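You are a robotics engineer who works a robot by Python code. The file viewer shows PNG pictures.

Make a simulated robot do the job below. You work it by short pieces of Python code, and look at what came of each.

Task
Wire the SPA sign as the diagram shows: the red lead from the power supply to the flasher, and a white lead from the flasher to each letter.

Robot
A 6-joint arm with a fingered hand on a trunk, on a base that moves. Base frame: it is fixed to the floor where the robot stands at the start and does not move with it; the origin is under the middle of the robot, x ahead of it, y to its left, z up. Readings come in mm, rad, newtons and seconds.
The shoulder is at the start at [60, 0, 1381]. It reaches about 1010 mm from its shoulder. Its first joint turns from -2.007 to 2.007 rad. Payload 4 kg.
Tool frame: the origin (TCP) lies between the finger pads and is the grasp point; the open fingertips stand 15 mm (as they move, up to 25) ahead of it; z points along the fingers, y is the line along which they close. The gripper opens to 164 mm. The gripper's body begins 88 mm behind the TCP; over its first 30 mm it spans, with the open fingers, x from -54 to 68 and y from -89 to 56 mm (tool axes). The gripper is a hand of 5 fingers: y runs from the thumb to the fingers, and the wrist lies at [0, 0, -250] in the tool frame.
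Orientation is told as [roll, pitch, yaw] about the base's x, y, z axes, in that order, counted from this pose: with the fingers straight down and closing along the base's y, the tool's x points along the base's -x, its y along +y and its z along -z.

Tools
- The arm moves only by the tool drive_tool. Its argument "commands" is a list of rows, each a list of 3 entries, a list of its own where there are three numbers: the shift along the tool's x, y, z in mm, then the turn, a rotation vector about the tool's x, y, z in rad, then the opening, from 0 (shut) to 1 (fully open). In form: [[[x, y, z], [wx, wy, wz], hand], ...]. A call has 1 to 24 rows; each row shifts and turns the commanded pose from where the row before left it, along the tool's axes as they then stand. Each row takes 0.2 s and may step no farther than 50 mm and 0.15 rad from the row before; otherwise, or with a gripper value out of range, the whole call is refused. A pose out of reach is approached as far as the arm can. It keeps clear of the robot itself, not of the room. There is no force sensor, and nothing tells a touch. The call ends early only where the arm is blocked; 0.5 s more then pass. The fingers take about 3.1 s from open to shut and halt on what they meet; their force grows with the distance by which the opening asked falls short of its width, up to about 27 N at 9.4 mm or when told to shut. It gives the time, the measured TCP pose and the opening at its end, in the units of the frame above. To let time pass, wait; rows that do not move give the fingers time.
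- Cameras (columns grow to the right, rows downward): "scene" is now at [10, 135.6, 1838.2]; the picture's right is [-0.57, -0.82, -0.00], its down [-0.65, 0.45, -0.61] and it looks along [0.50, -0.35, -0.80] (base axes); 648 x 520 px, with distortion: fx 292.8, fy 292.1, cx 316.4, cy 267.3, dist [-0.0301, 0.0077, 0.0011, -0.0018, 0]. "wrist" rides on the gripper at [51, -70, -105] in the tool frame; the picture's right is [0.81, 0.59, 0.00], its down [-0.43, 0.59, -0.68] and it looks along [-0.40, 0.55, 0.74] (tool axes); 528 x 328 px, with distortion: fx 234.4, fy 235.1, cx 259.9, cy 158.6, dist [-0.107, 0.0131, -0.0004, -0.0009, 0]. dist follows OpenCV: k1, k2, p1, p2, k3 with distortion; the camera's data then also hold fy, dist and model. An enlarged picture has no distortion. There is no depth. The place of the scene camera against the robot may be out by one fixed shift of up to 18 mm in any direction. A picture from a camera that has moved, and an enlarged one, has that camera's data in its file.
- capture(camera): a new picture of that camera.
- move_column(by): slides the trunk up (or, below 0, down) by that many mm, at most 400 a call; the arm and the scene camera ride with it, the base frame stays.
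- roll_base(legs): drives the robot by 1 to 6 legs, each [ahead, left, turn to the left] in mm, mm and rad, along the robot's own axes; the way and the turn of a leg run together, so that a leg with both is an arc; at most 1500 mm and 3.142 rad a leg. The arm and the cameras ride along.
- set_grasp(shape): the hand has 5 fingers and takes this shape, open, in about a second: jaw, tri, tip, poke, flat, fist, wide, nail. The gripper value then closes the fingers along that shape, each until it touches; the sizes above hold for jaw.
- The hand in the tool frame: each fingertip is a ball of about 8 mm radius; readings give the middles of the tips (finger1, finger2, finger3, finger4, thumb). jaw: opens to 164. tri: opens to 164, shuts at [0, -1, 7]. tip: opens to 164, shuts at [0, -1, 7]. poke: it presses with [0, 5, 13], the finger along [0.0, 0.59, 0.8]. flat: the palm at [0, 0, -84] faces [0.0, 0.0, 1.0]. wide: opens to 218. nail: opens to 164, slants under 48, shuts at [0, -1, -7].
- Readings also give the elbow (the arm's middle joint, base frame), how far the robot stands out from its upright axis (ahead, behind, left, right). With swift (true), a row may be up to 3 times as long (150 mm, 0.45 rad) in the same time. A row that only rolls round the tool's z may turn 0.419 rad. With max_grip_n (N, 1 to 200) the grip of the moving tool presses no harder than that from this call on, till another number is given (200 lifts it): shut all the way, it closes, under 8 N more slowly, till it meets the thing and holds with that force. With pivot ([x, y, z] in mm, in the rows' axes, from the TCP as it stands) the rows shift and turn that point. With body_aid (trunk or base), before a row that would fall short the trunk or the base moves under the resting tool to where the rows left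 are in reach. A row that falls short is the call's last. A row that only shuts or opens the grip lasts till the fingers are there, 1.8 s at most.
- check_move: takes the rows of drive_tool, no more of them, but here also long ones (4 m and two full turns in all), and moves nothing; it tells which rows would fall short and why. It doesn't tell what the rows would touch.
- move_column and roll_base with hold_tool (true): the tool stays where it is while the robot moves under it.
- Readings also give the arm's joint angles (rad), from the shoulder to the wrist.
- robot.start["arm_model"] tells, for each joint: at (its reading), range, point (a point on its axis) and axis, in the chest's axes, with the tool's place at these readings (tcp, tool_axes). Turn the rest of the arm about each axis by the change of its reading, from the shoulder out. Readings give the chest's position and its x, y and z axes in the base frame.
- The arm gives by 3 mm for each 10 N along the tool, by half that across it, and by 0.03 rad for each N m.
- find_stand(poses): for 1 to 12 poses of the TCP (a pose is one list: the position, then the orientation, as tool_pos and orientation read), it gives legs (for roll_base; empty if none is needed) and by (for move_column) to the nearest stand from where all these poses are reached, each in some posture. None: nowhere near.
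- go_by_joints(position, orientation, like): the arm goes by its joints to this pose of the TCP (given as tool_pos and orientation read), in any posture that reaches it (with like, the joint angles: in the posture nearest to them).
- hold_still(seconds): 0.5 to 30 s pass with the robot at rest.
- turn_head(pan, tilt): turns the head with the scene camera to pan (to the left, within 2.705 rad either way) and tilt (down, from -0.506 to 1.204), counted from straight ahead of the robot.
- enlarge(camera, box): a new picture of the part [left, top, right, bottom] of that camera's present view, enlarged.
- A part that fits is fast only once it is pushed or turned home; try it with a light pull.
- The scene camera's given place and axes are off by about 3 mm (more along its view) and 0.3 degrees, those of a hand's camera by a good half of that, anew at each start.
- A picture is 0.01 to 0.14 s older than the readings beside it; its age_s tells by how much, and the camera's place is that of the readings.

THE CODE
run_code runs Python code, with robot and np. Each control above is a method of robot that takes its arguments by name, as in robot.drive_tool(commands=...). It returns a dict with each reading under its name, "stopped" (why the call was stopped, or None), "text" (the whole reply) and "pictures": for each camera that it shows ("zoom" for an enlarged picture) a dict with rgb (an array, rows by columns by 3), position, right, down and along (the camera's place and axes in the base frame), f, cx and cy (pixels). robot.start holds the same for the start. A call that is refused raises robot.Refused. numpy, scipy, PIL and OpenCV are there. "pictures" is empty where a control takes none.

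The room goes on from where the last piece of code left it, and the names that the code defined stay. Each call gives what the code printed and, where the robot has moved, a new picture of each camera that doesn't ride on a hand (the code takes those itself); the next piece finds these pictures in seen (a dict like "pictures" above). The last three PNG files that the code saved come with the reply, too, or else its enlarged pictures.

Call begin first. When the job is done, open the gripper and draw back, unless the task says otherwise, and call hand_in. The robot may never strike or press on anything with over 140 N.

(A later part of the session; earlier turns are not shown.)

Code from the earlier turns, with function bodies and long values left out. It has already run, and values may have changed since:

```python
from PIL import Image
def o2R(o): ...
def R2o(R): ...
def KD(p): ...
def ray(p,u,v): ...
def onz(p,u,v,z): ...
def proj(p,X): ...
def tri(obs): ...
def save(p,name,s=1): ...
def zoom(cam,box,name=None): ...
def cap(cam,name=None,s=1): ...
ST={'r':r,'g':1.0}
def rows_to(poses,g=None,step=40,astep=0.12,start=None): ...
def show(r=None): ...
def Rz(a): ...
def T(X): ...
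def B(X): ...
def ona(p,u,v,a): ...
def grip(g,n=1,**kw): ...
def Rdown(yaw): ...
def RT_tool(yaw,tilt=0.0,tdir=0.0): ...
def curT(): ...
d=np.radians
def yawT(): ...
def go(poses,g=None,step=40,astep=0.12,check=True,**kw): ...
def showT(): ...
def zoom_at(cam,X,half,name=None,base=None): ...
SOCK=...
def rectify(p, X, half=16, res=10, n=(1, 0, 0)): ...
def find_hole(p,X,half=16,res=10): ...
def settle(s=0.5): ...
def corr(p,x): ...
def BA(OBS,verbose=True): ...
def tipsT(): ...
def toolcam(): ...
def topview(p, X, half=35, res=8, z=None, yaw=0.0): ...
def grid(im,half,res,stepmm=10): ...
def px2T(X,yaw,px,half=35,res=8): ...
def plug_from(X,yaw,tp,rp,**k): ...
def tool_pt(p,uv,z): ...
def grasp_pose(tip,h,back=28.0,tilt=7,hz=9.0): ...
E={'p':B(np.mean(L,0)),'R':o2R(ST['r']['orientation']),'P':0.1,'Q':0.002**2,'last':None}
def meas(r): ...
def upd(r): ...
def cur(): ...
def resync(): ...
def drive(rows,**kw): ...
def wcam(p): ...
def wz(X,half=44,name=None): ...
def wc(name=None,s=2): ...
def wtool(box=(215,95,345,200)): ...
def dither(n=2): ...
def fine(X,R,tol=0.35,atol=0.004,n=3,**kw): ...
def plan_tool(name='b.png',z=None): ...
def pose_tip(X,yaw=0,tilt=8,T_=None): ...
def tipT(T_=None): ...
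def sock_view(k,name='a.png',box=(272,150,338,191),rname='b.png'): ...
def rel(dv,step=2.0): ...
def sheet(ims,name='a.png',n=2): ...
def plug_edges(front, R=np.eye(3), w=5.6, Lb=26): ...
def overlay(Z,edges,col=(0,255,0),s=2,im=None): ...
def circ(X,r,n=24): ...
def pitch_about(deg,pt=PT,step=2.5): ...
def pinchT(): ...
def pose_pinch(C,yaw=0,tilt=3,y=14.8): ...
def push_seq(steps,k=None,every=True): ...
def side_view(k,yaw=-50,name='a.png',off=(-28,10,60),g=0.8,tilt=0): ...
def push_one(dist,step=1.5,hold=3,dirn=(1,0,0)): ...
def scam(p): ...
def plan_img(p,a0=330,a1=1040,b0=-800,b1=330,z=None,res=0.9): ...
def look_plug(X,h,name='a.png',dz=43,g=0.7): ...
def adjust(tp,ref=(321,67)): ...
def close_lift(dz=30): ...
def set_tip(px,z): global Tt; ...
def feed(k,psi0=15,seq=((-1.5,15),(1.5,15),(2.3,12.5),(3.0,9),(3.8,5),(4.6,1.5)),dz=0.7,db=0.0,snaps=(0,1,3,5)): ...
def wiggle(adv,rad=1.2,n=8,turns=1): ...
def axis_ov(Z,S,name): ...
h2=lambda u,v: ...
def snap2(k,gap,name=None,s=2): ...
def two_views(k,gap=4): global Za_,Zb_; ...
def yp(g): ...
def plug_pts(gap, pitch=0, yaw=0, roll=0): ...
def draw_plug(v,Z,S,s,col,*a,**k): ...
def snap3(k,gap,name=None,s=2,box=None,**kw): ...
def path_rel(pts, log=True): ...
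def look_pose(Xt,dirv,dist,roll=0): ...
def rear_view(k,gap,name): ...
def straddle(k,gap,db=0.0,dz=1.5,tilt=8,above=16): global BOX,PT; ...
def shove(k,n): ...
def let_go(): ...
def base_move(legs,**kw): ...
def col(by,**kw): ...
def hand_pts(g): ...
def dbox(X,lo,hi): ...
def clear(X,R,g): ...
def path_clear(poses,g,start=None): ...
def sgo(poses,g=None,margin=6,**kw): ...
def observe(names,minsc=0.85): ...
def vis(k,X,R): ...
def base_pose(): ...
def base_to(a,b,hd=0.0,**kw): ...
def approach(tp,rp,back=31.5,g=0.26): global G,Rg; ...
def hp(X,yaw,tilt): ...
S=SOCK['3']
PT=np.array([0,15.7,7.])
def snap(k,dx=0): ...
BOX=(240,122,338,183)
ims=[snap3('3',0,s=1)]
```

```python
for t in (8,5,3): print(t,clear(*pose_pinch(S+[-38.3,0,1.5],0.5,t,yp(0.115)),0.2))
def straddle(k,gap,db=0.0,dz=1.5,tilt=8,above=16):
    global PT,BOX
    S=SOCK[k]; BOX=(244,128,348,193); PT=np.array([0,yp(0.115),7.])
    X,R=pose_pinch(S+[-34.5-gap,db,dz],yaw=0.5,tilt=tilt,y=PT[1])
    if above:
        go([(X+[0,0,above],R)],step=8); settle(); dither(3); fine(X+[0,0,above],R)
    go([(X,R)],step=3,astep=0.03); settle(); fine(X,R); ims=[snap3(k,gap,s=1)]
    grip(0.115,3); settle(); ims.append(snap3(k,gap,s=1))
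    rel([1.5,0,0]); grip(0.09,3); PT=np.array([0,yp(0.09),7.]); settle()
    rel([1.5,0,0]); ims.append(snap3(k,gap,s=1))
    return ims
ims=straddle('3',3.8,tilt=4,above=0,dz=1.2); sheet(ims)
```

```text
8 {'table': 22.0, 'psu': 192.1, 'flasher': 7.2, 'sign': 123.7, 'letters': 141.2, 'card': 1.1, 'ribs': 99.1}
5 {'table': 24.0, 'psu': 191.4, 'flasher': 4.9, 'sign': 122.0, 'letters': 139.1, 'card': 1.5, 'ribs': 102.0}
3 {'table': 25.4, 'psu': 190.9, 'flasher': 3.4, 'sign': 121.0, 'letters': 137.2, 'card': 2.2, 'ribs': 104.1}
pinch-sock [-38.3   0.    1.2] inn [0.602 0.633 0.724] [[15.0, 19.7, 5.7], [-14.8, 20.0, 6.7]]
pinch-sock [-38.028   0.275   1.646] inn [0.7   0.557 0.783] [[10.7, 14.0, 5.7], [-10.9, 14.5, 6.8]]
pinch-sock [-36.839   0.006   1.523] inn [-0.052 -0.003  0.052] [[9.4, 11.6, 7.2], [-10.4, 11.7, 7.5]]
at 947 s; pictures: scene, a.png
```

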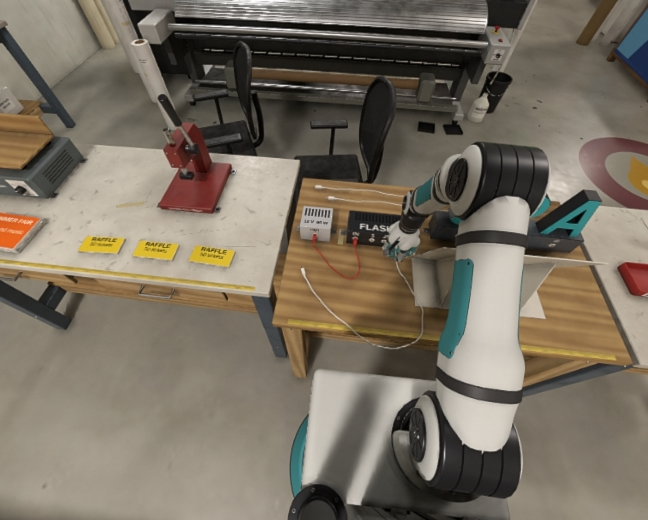

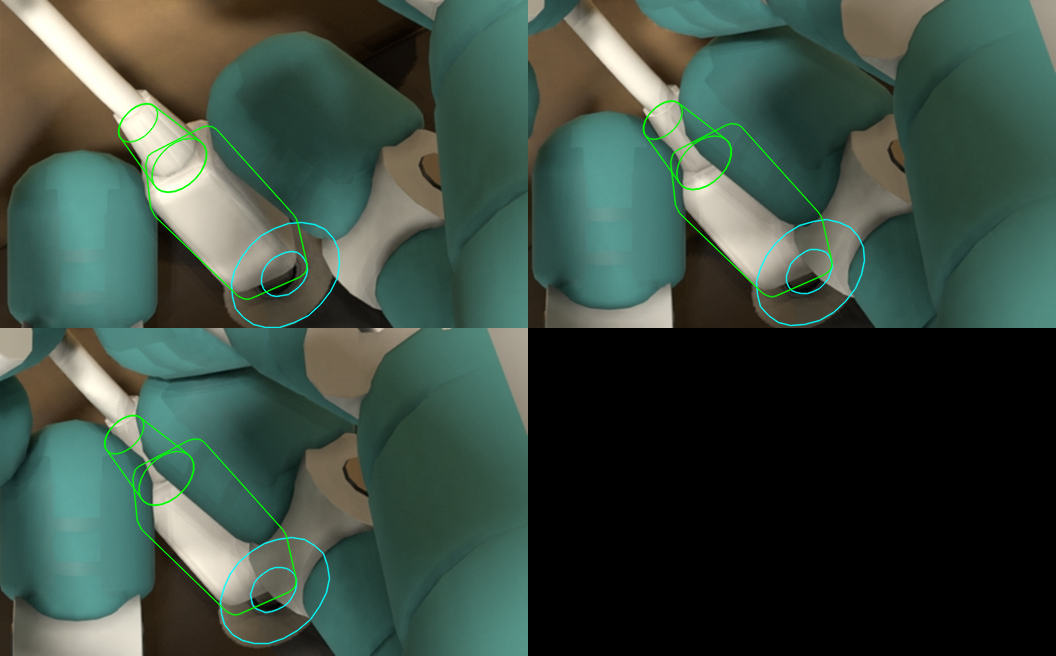

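```python
path_rel([[0.7,0,0.6],[1.4,-0.3,1.4]]); ims=[snap3('3',3.8,s=1)]
ims.append(shove('3',6)); sheet(ims)
```

```text
cmd [ 1.4 -0.3  1.4] lag [1.596 0.408 1.155] [[9.5, 11.4, 5.8], [-8.8, 12.4, 6.0]] None
pinch-sock [-35.439  -0.294   2.923] inn [-0.052 -0.003  0.052] [[9.5, 11.4, 5.8], [-8.8, 12.4, 6.0]]
cmd [6. 0. 0.] lag [4.957 0.008 1.455] [[8.6, 11.1, 5.8], [-9.3, 11.5, 6.6]] None
pinch-sock [-34.438  -0.299   1.351] inn [-4.957 -0.008 -1.455] [[8.6, 11.1, 5.8], [-9.3, 11.5, 6.6]]
at 951 s; pictures: scene, a.png
```

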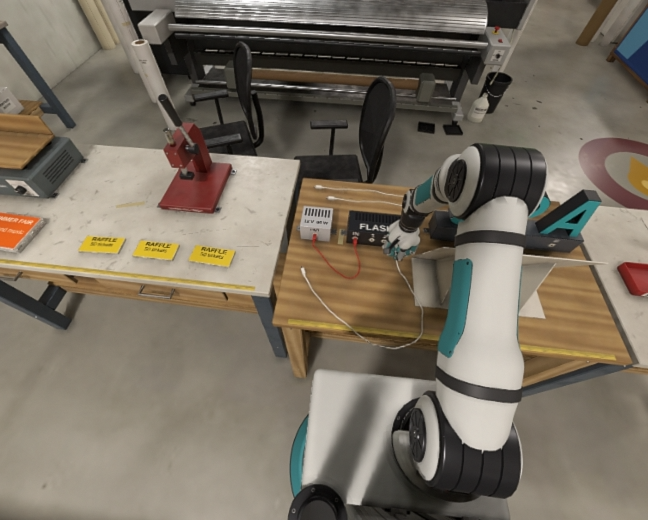

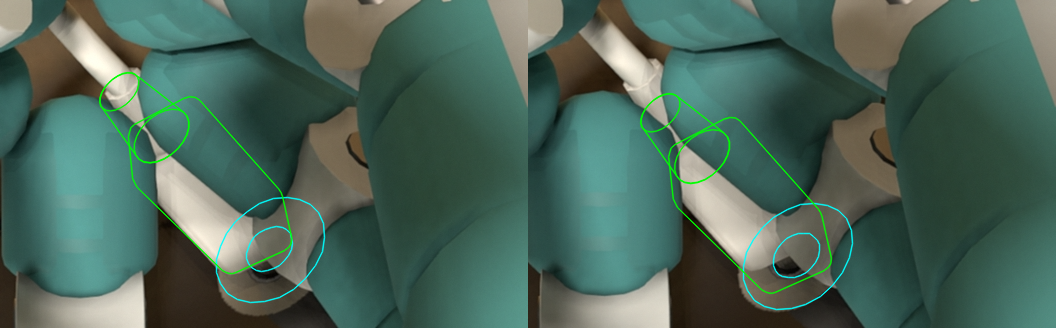

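```python
ims=[]
path_rel([[-1.5,0,0],[-3,0,0]],log=False); resync(); ims.append(snap3('3',3.8,s=1))
for i in range(5):
    path_rel([[0.1,0,0.35],[0.2,0,0.7]],log=False); E['P']=0.4; meas(ST['r']); ims.append(snap3('3',3.8,s=1))
sheet(ims)
```

```text
pinch-sock [-36.651  -0.735   2.043] inn [ 0.79  -0.438  0.695] [[10.5, 12.6, 7.2], [-8.6, 14.5, 6.9]]
pinch-sock [-36.476  -0.648   2.64 ] inn [-0.048  0.165 -0.198] [[8.8, 13.1, 7.3], [-8.7, 13.1, 6.6]]
pinch-sock [-35.948  -0.718   2.935] inn [ 0.612 -0.129 -0.794] [[8.8, 13.1, 7.3], [-8.7, 13.1, 6.6]]
pinch-sock [-35.456  -0.65    3.332] inn [ 0.555  0.123 -0.576] [[8.8, 13.1, 7.3], [-8.7, 13.1, 6.6]]
pinch-sock [-35.026  -0.544   3.785] inn [ 0.435  0.205 -0.473] [[9.1, 11.9, 7.5], [-8.7, 13.1, 6.6]]
pinch-sock [-35.691  -0.443   5.001] inn [-1.646  0.196  0.976] [[9.2, 12.8, 7.1], [-8.7, 13.1, 6.6]]
at 955 s; pictures: scene, a.png
```

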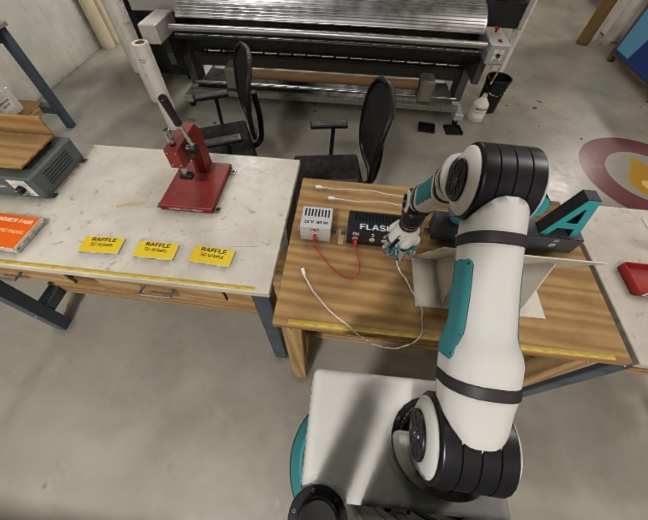

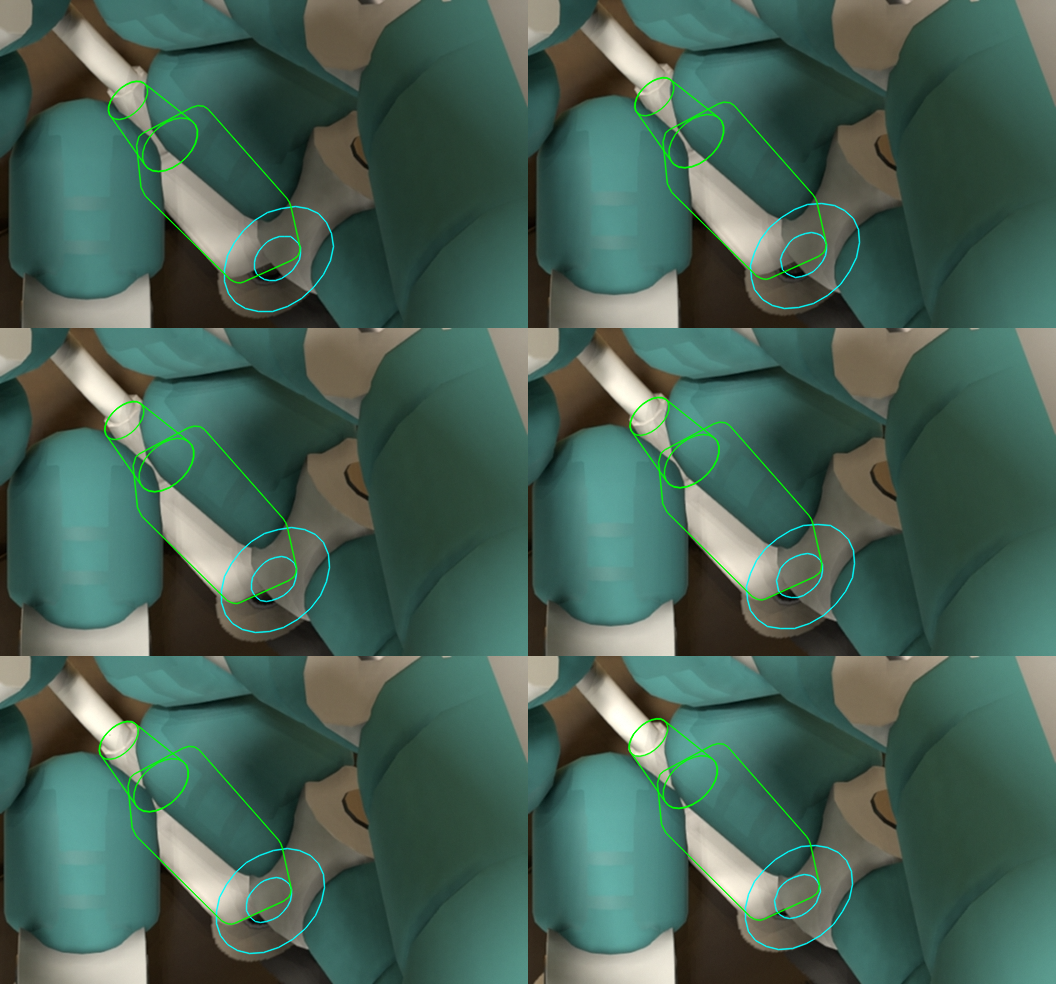

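```python
path_rel([[0,-0.4,0]]); ims=[shove('3',7)]; sheet(ims,n=1)
```

```text
cmd [ 0.  -0.4  0. ] lag [ 0.78  -0.493 -0.462] [[9.2, 12.8, 7.1], [-8.7, 13.1, 6.6]] None
cmd [7. 0. 0.] lag [ 0.353 -0.207  1.538] [[9.2, 11.3, 7.0], [-9.0, 11.3, 5.8]] None
pinch-sock [-29.064  -0.647   3.426] inn [-0.353  0.207 -1.538] [[9.2, 11.3, 7.0], [-9.0, 11.3, 5.8]]
at 958 s; pictures: scene, a.png
```

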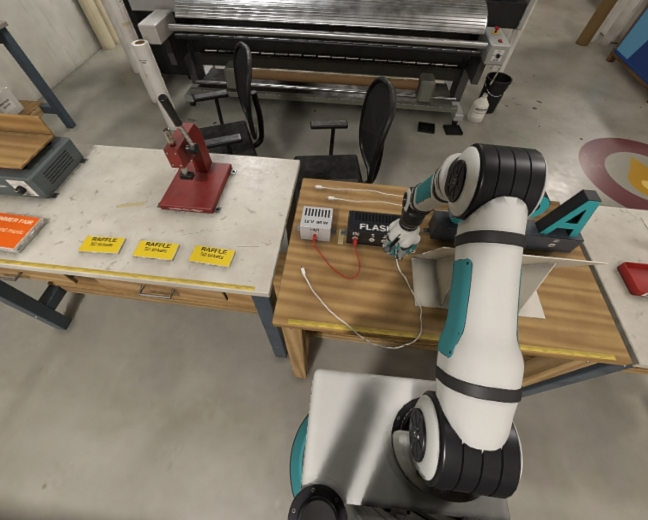

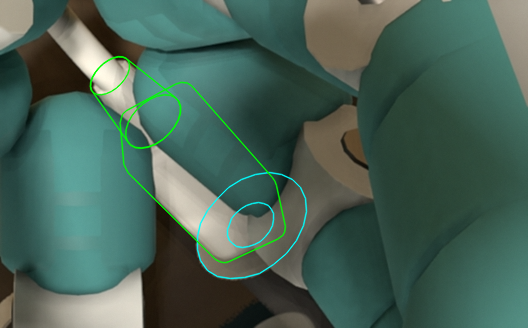

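```python
def let_go(g=0.2):
    path_rel([[1,0,0],[1.8,0,0],[1.8,0,0]]); path_rel([[-2,0,0],[-5,0,0]],log=False); grip(g,3); settle(); resync(); rel([-1,0,8],step=4); rel([0,0,45],step=8)
let_go()
def side_view(k,yaw=-50,name='a.png',off=(-28,10,60),g=0.8,tilt=0,margin=4):
    S=SOCK[k]
    sgo([(S+np.array(off),RT_tool(d(yaw),d(tilt),0))],g=g,margin=margin); grip(g,2); settle()
    Z=wz(S+[-15,0,0],50); save(Z,name,2); return Z
Z=side_view('3',off=(-15,20,75),g=0.5)
```

```text
cmd [1.8 0.  0. ] lag [1.449 0.075 0.206] [[9.2, 11.3, 7.0], [-9.0, 11.3, 5.8]] None
at 968 s; pictures: scene, a.png
```

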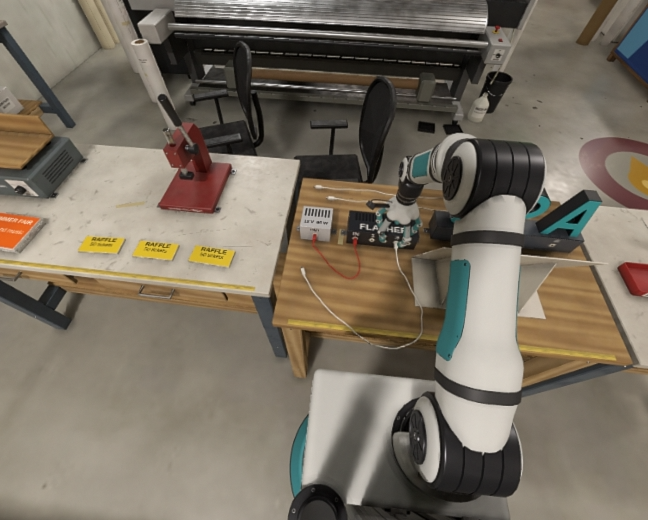

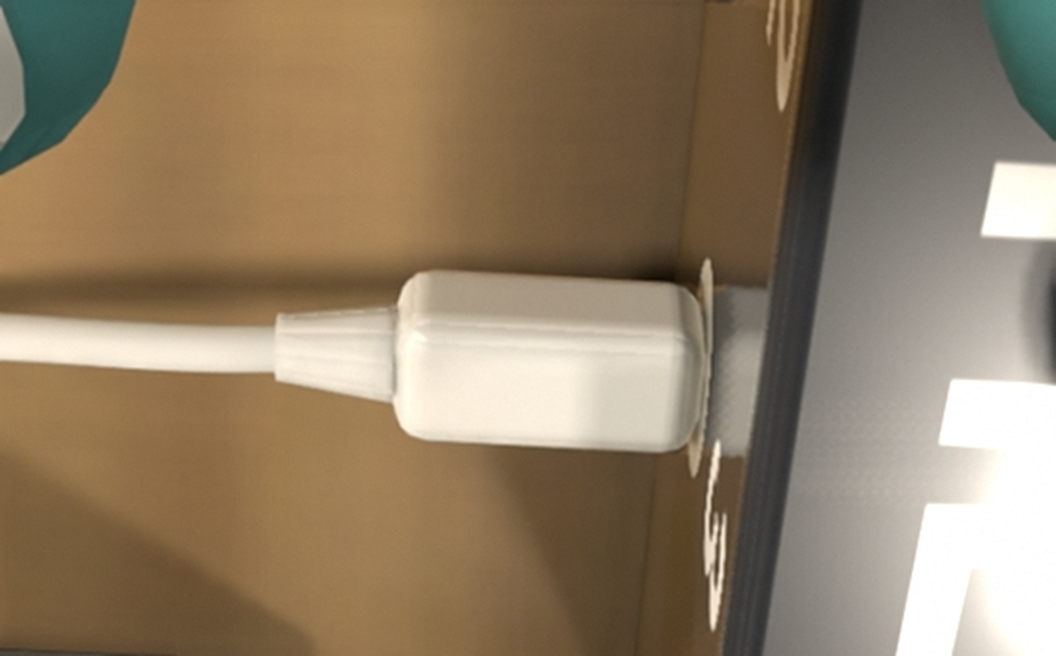

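```python
Sx=scam(zoom('scene',[270,220,440,360]))
Image.fromarray(plan_img(Sx,300,760,-250,340,res=1.5)).save('b.png')
sgo([([600,150,1030],RT_tool(d(0))),([545,255,1000],RT_tool(d(28)))],g=0.6)
LX,LH,Z=look_plug([548,257],d(28),g=0.6); showT()
```

```text
T [543.325 255.53  929.221] z [-0.002 -0.002 -1.   ] yaw 27.8 w 97.8 q [-0.552, 0.888, 0.0, 1.592, -0.002, 0.661, 0.087] t 975.8
at 976 s; pictures: scene, b.png, a.png
```

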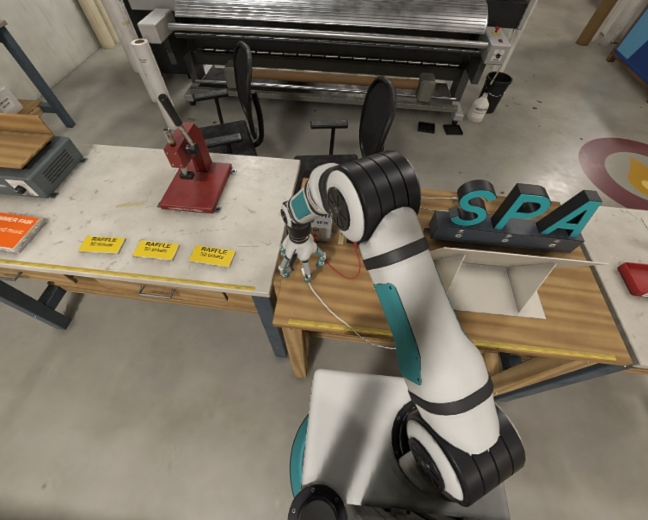

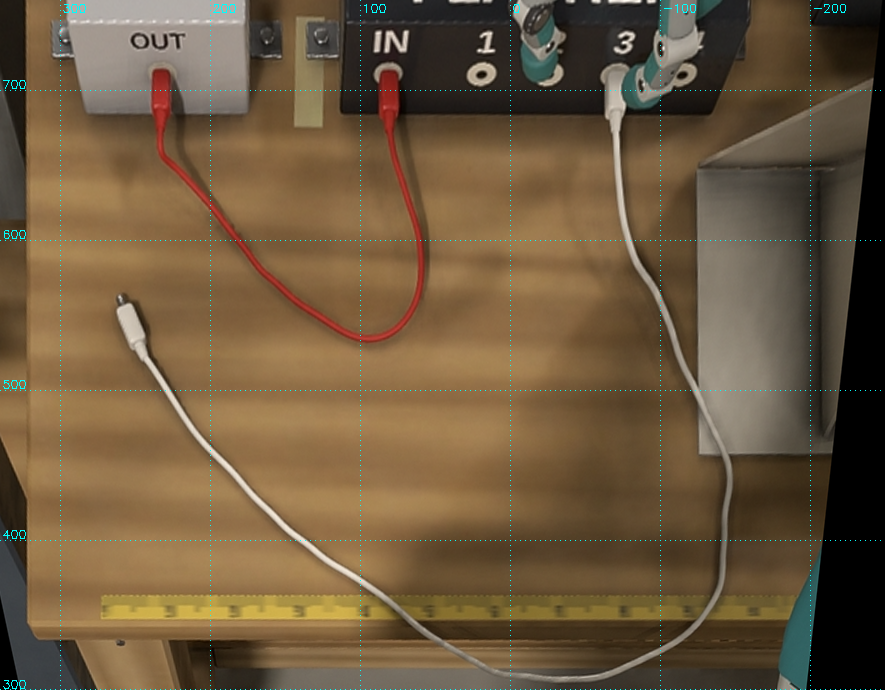

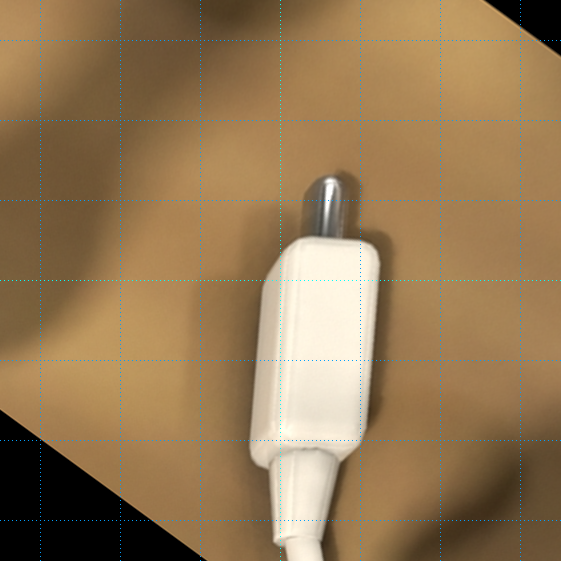

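```python
Z=approach((329,176),(298,540))
```

```text
tip [562.354 257.695 886.4  ] heading 23.1 len 45.7
{'table': -0.0, 'psu': 96.6, 'flasher': 149.0, 'sign': 435.6, 'letters': 454.4, 'card': 307.0, 'ribs': 377.9}
T [516.867 237.985 899.035] z [-0.112 -0.048 -0.993] yaw 23.1 w 41.6 q [-0.541, 0.951, 0.0, 1.574, 0.03, 0.735, 0.136] t 986.8
[516.555 238.13  898.7  ] [ 0.689 -0.368  0.799]
at 987 s; pictures: scene, a.png
```

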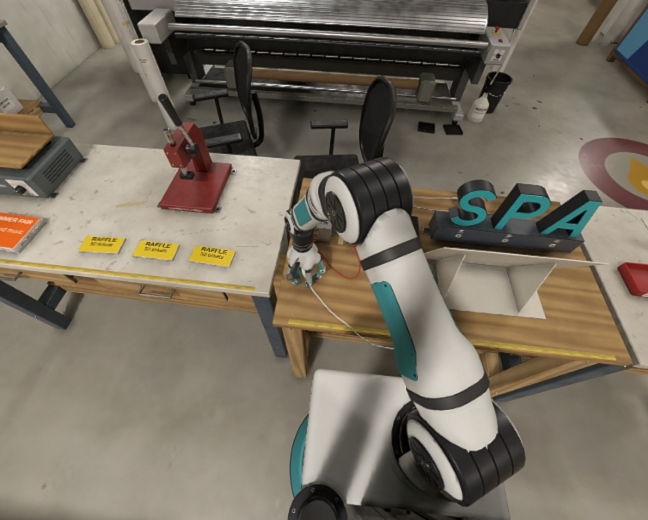

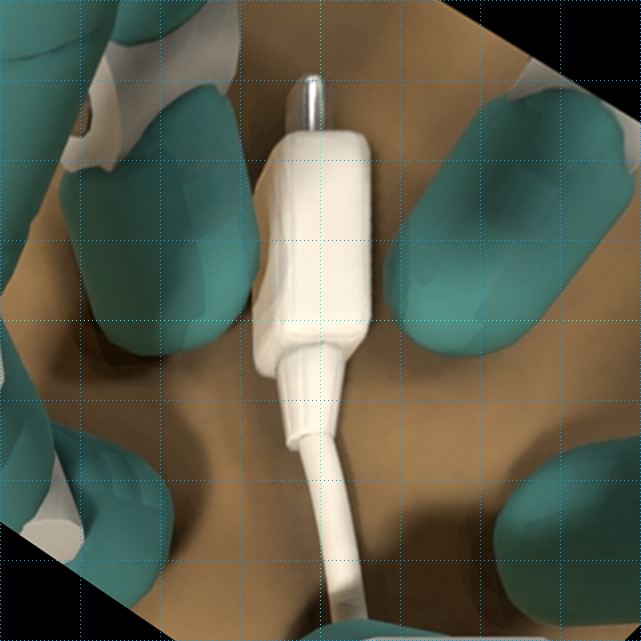

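```python
adjust((311,74),ref=(321,73))
ZL=close_lift()
```

```text
[[19.1, -6.1, 6.9], [12.8, 15.8, 7.3], [-11.7, 15.3, 7.1], [-18.7, -6.8, 7.2], [0.5, -19.3, 6.7]]
T [516.612 238.623 928.364] z [-0.112 -0.048 -0.993] yaw 23.0 w 22.5 q [-0.541, 0.888, 0.0, 1.599, 0.028, 0.773, 0.138] t 991.6
[[19.1, -6.1, 6.9], [11.8, 16.1, 7.0], [-11.7, 15.3, 7.1], [-18.7, -6.8, 7.2], [0.5, -19.3, 6.7]]
at 992 s; pictures: scene, a.png, b.png, c.png
```

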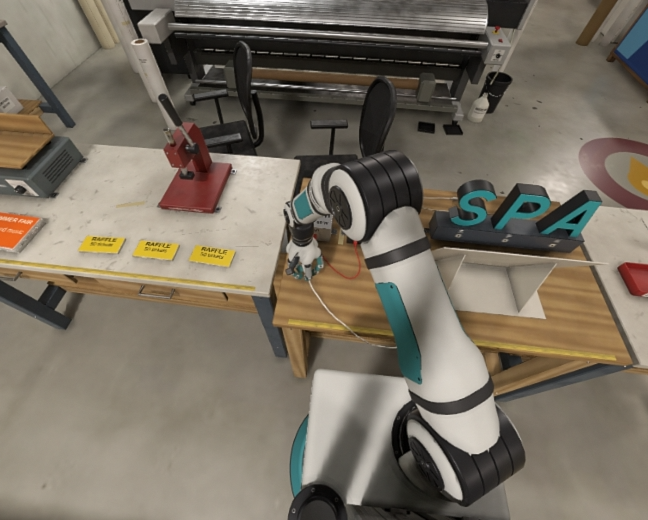

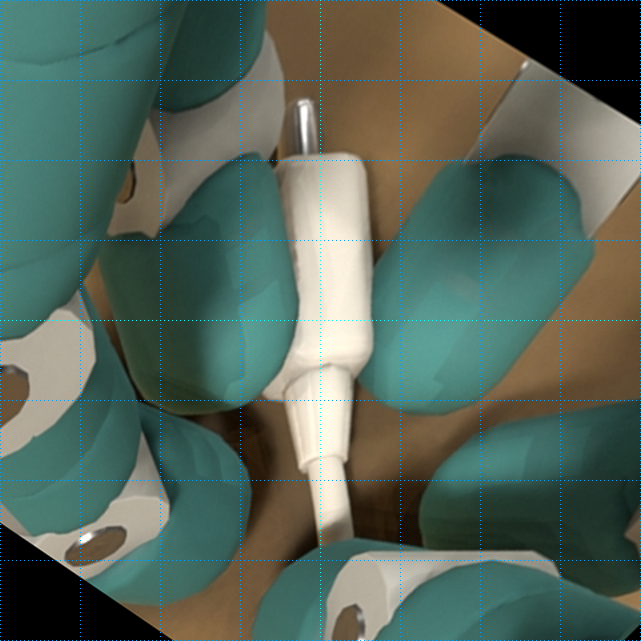

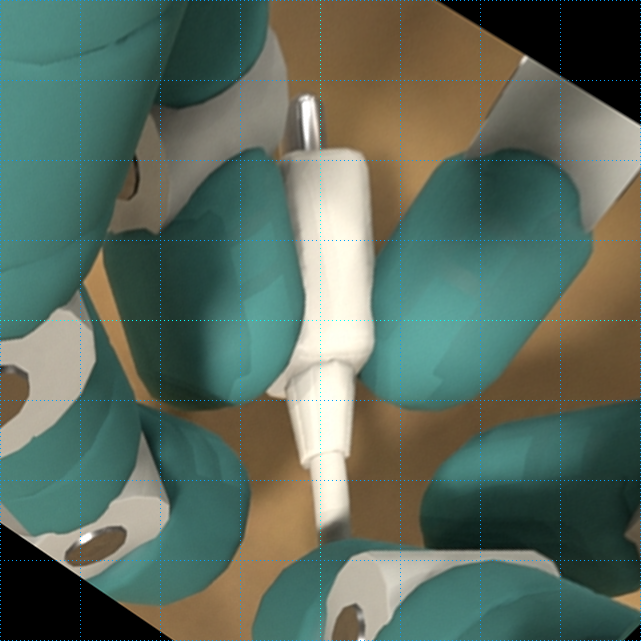

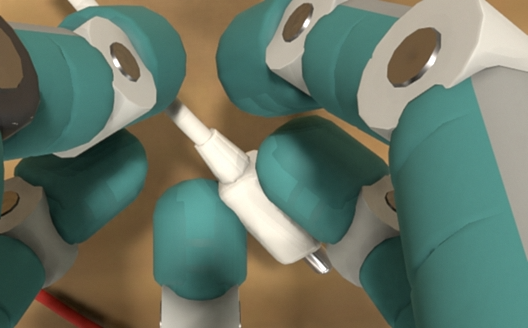

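```python
set_tip((305,98),ZL)
go([hp([540,200,1100],20,5),hp([550,120,1250],15,15)],step=15,astep=0.05)
col(165); showT()
go([hp([560,20,1520],8,40)],step=12,astep=0.04); settle(2); showT()
r=robot.turn_head(pan=0.0,tilt=0.9)
Zs=scam(zoom('scene',[230,150,520,382],'a.png')); save(wtool(),'b.png')
```

```text
Tt [ 1.875 47.221  6.702]
chest [  -3.063  -58.001 1447.3  ] None
T [ 550.119  121.446 1412.833] z [ 0.249  0.068 -0.966] yaw 15.3 w 22.7 q [-0.337, 0.106, 0.0, 1.908, -0.026, 0.867, 0.105] t 1000.4
T [ 558.505   19.367 1521.776] z [ 0.637  0.087 -0.766] yaw 7.8 w 22.4 q [-0.136, -0.251, 0.0, 2.129, -0.023, 0.564, 0.037] t 1006.0
at 1007 s; pictures: scene, a.png, b.png
```

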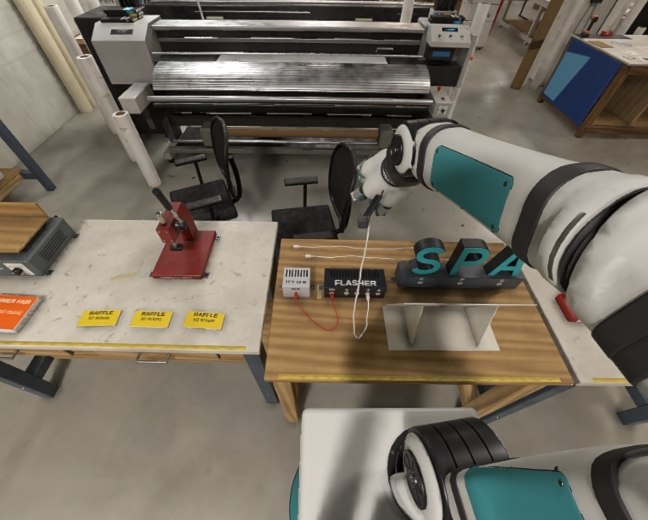

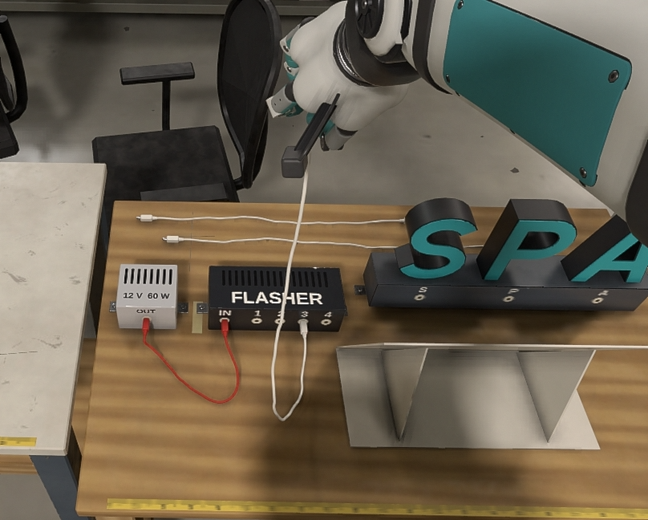

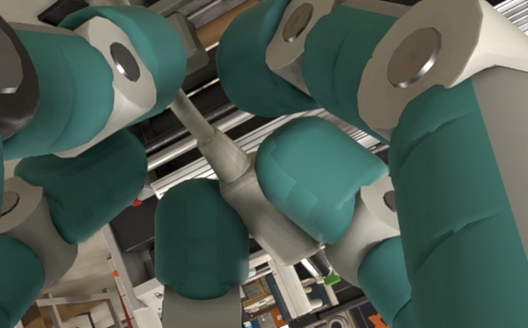

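```python
go([hp([690,-100,1530],-3,42),hp([710,-280,1500],-12,42)],step=12,astep=0.04); settle(1); showT()
base_to(40,-330,hold_tool=True)
r=robot.turn_head(pan=0.15,tilt=0.95)
Zs=scam(zoom('scene',[190,130,480,362],'a.png'))
```

```text
T [ 710.6   -280.543 1498.501] z [ 0.653 -0.135 -0.745] yaw -11.8 w 22.2 q [0.387, 0.262, 0.0, 1.637, 0.22, 0.531, -0.311] t 1016.0
stopped None chest [  34.966 -333.875 1447.7  ] hd [-90.1, -323.7, -0.379]
at 1026 s; pictures: scene, a.png
```

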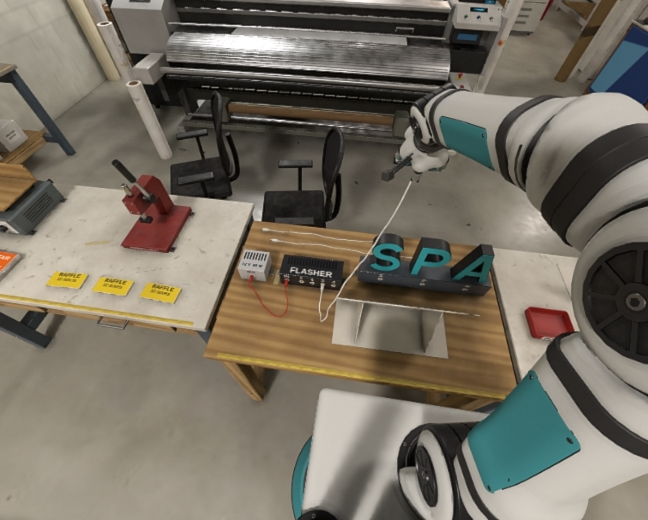

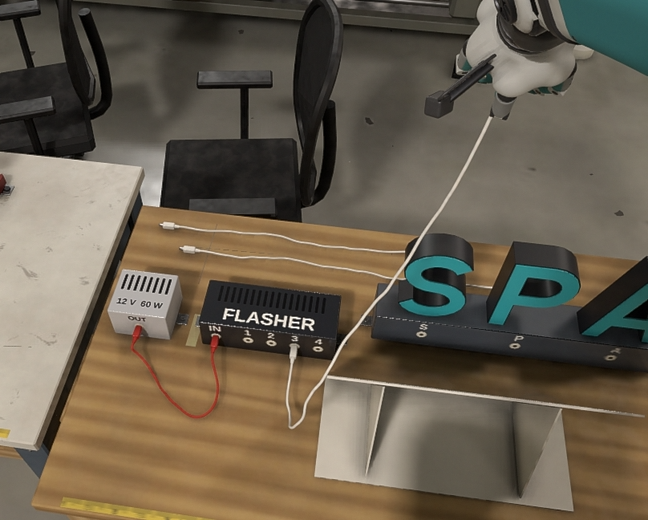

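```python
go([hp([705,-430,1400],-10,28),hp([695,-550,1260],-10,14)],step=12,astep=0.04); settle(1); showT()
Zs=scam(zoom('scene',[240,190,500,398],'a.png')); save(wtool(),'b.png')
```

```text
T [ 694.411 -549.965 1258.677] z [ 0.24  -0.041 -0.97 ] yaw -9.9 w 22.3 q [0.36, 0.599, 0.0, 1.625, 0.077, 0.675, -0.246] t 1034.5
at 1035 s; pictures: scene, a.png, b.png
```

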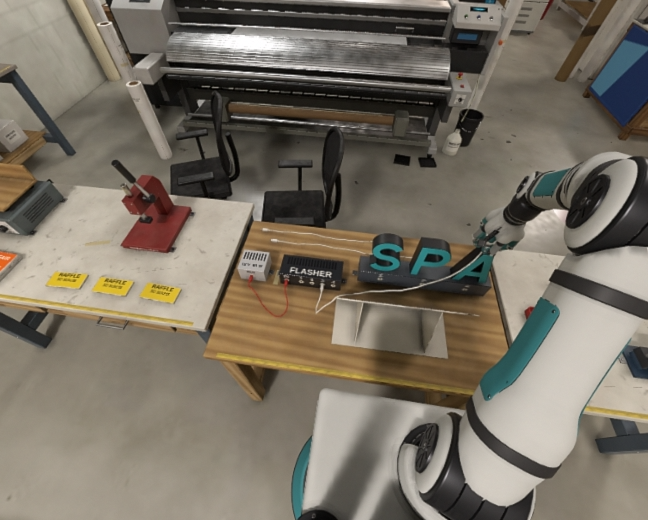

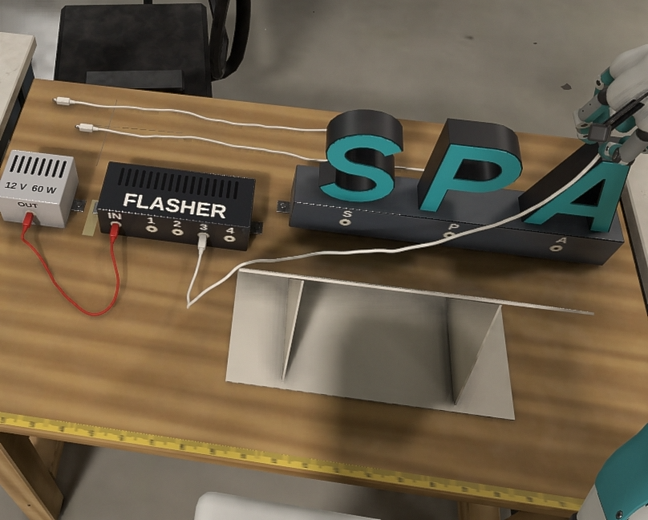

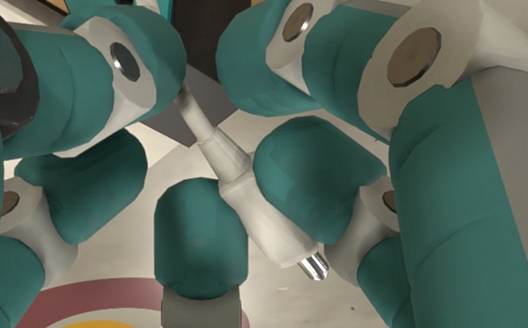

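```python
S=SOCK['A']; PT=np.array([0,15.7,7.]); Tt=np.array([0.3,47.6,6.7])
sgo([pose_tip([735,-615,1120],-3,8),pose_tip([738,-630,980],0.5,8)],step=12,astep=0.04); settle(); showT()
col(-140,hold_tool=True)
X,R=pose_tip(S+[-8,0,0],0.5); sgo([(X,R)],step=8); settle(); dither(3); fine(X,R); showT()
Z,Y=sock_view('A',box=(268,152,348,202))
Zs=scam(zoom('scene',[240,190,500,398],'c.png'))
```

```text
T [ 690.389 -632.128  980.869] z [ 0.137 -0.001 -0.991] yaw 0.5 w 22.5 q [0.483, 1.26, 0.0, 1.197, 0.12, 0.564, -0.595] t 1041.2
chest [  37.207 -335.461 1307.5  ] None
T [ 696.422 -633.509  914.963] z [ 0.139  0.001 -0.99 ] yaw 0.5 w 22.4 q [0.48, 1.108, 0.0, 1.274, 0.106, 0.639, -0.576] t 1051.0
hole [ 752.2 -633.2  915.3] 0.55 tip [ 744.487 -632.804  914.943] inn [0.577 0.222 0.045]
at 1051 s; pictures: scene, a.png, b.png, c.png
```

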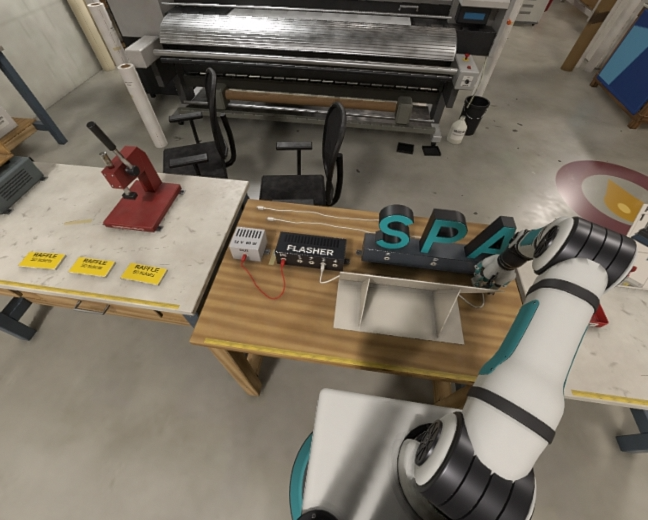

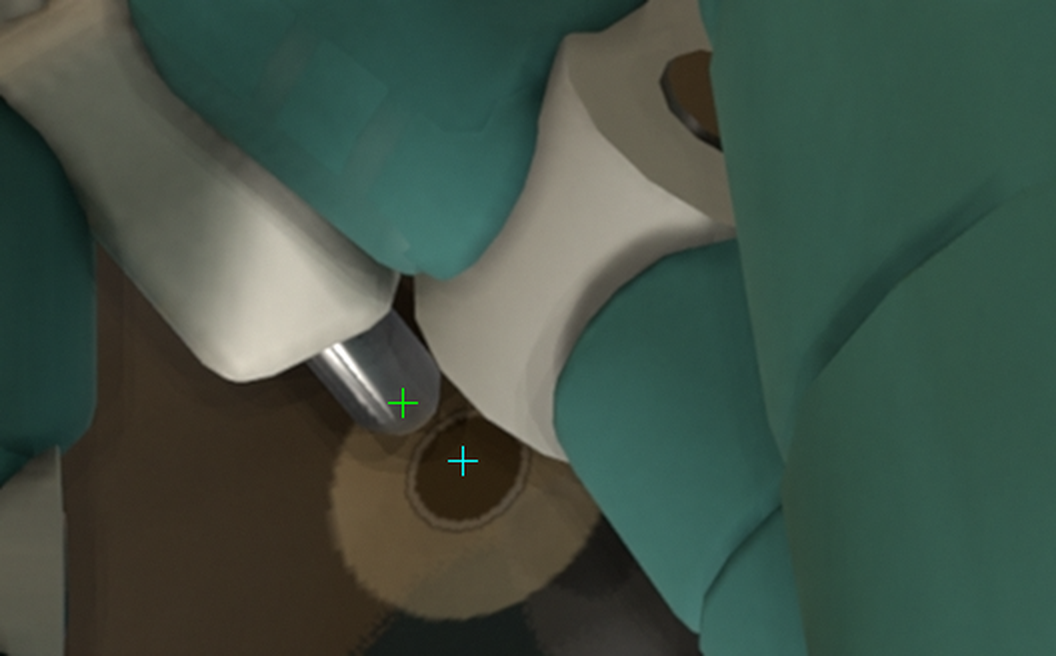

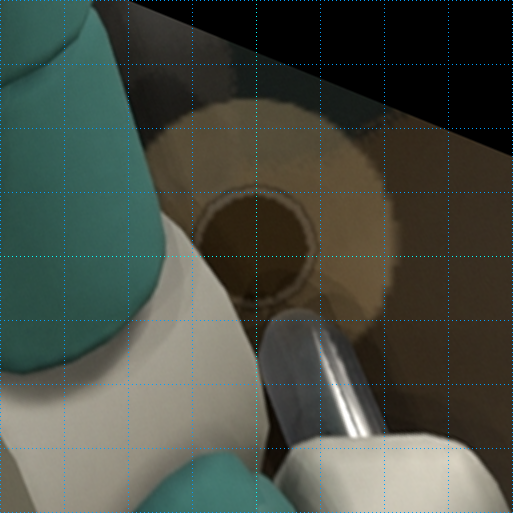

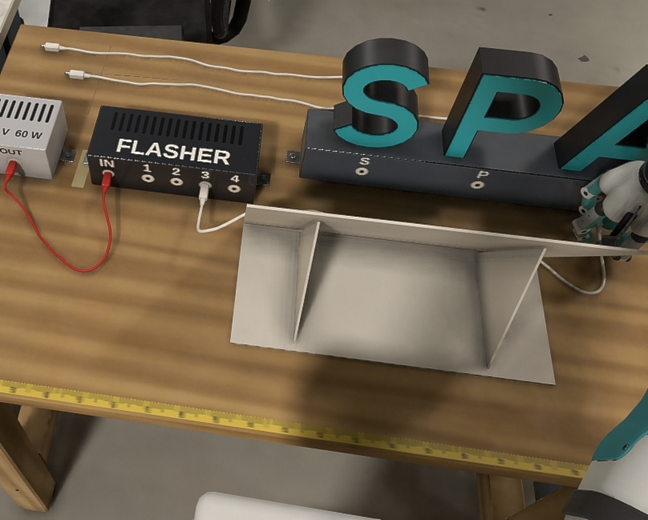

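```python
showT()
print(SOCK)
```

```text
T [ 696.422 -633.509  914.963] z [ 0.139  0.001 -0.99 ] yaw 0.5 w 22.4 q [0.48, 1.108, 0.0, 1.274, 0.106, 0.639, -0.576] t 1051.0
{'OUT': array([685.6, 227.4, 915.1]), 'IN': array([687.108,  82.138, 914.746]), '1': array([687.6,  21.9, 914.8]), '2': array([687.9, -21.2, 914.8]), '3': array([688.2, -63.4, 915.1]), '4': array([ 688.494, -107.143,  914.692]), 'S': array([ 749.4, -292.3,  914.9]), 'P': array([ 750.9, -462.7,  914.9]), 'A': array([ 752.2, -632.9,  914.9])}
at 1051 s; pictures: none, as the robot has not moved
```

```python
BOX=(250,130,344,188)
print('tip',tipT(),'pinch',pinchT())
ims=feed('A',dz=0.9); sheet(ims)
print('tip',tipT()-SOCK['A'],'pinch',pinchT()-SOCK['A'])
```

```text
tip [ 744.487 -632.804  914.943] pinch [ 712.942 -633.371  910.213]
pinch-sock [-33.029  -0.902  -3.902] inn [ 0.007 -0.797 -0.071] [[10.8, 15.8, 7.4], [-11.7, 16.0, 6.6]]
pinch-sock [-29.359  -0.541  -3.427] inn [1.462 0.332 0.706] [[12.4, 16.1, 6.5], [-10.5, 13.9, 6.5]]
pinch-sock [-29.122  -0.812  -0.492] inn [-0.652 -0.602 -0.04 ] [[11.1, 15.7, 6.4], [-12.1, 16.2, 6.0]]
pinch-sock [-27.323  -0.551   3.003] inn [-0.362  0.046 -1.713] [[10.6, 15.4, 6.1], [-12.7, 14.3, 6.5]]
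tip [ 4.219 -0.021  7.763] pinch [-27.323  -0.551   3.003]
at 1060 s; pictures: scene, a.png
```

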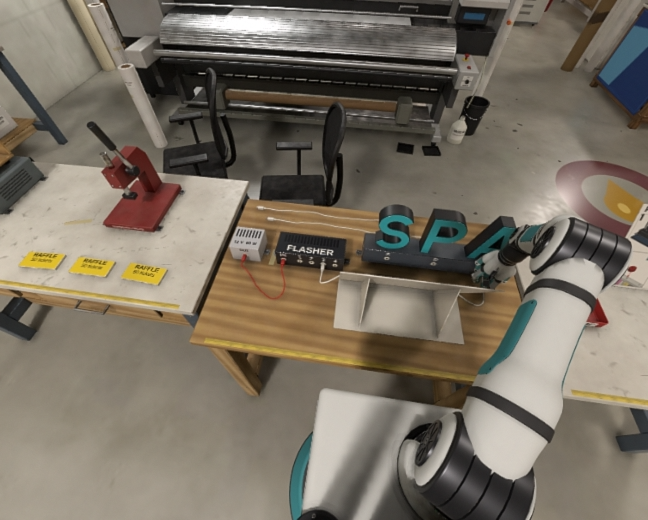

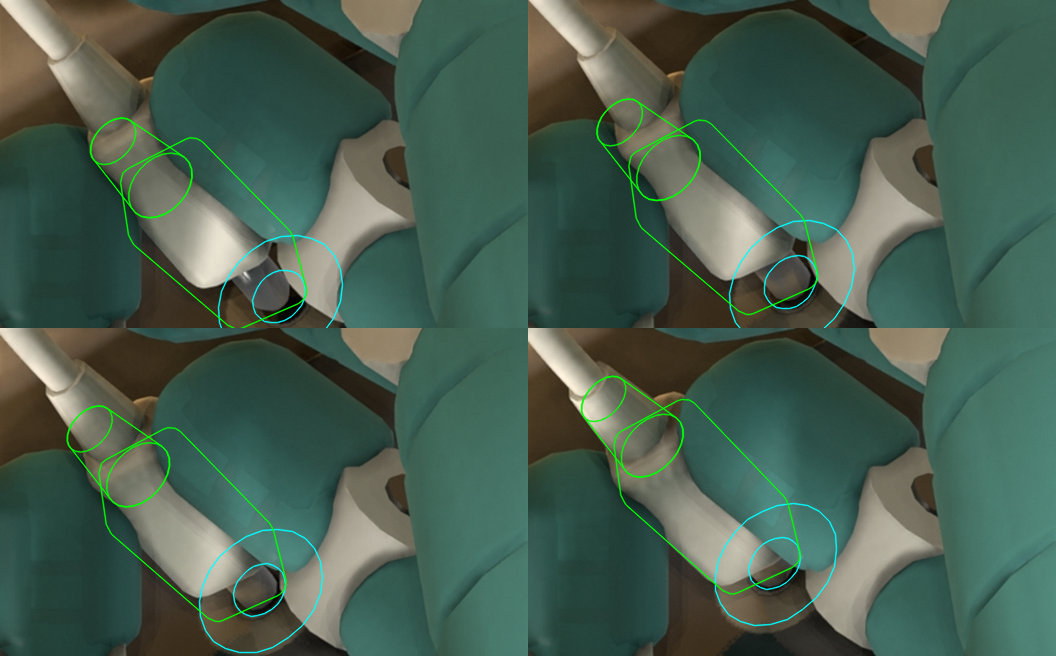

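```python
BOX=(244,128,348,193)
ims=[snap3('A',5.0,s=1)]
pitch_about(7); ims.append(snap3('A',5.0,s=1))
for i in range(2):
    rel([2,0,0]); ims.append(snap3('A',3.8,s=1))
sheet(ims); showT()
```

```text
pinch-sock [-27.323  -0.551   3.003] inn [-0.362  0.046 -1.713] [[10.6, 15.4, 6.1], [-12.7, 14.3, 6.5]]
pinch-sock [-27.118  -0.533   2.915] inn [ 0.425 -0.108 -0.137] [[12.3, 15.7, 6.7], [-11.0, 16.1, 6.7]]
pinch-sock [-25.163   0.      2.684] inn [ 0.043  1.106 -0.47 ] [[12.3, 14.8, 6.7], [-11.0, 14.7, 5.9]]
pinch-sock [-23.849   0.355   2.923] inn [-1.63   0.885  0.57 ] [[11.1, 16.7, 5.9], [-10.4, 15.6, 7.6]]
T [ 711.376 -632.736  920.527] z [ 0.258  0.006 -0.966] yaw 0.6 w 22.3 q [0.49, 1.077, 0.0, 1.342, 0.265, 0.508, -0.724] t 1064.3
at 1064 s; pictures: scene, a.png
```

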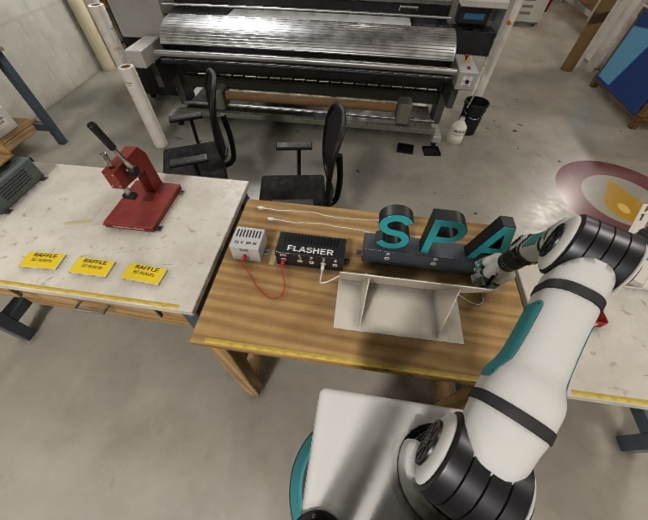

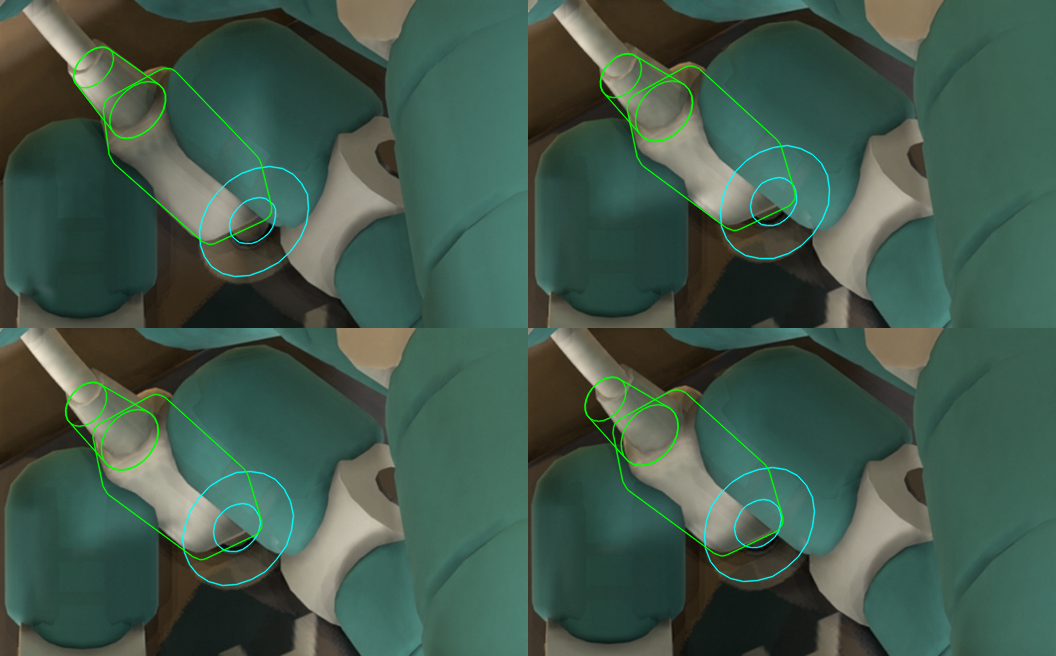

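```python
rel([2,0,0]); ims=[snap3('A',3.8,s=1)]
path_rel([[-1,0,0],[-1.5,0,0]]); grip(0.21,3); settle(); resync()
ims+=straddle('A',3.8,tilt=4,above=0,dz=1.2)
sheet(ims)
```

```text
pinch-sock [-22.224   0.46    2.765] inn [-0.921  0.256 -0.443] [[10.7, 14.7, 5.4], [-11.5, 15.3, 6.2]]
cmd [-1.5  0.   0. ] lag [-0.357 -0.067 -0.029] [[11.4, 16.5, 6.9], [-12.0, 15.7, 6.6]] None
pinch-sock [-38.332   0.249   1.483] inn [-0.06   0.59   0.611] [[14.8, 19.2, 7.5], [-14.8, 19.8, 7.2]]
pinch-sock [-38.334   0.379   1.635] inn [-0.056  0.41   0.515] [[9.6, 13.8, 6.1], [-11.7, 13.7, 6.4]]
pinch-sock [-37.053   0.234   1.585] inn [ 0.147 -0.379  0.083] [[8.2, 9.6, 6.4], [-6.6, 9.0, 4.9]]
at 1082 s; pictures: scene, a.png
```

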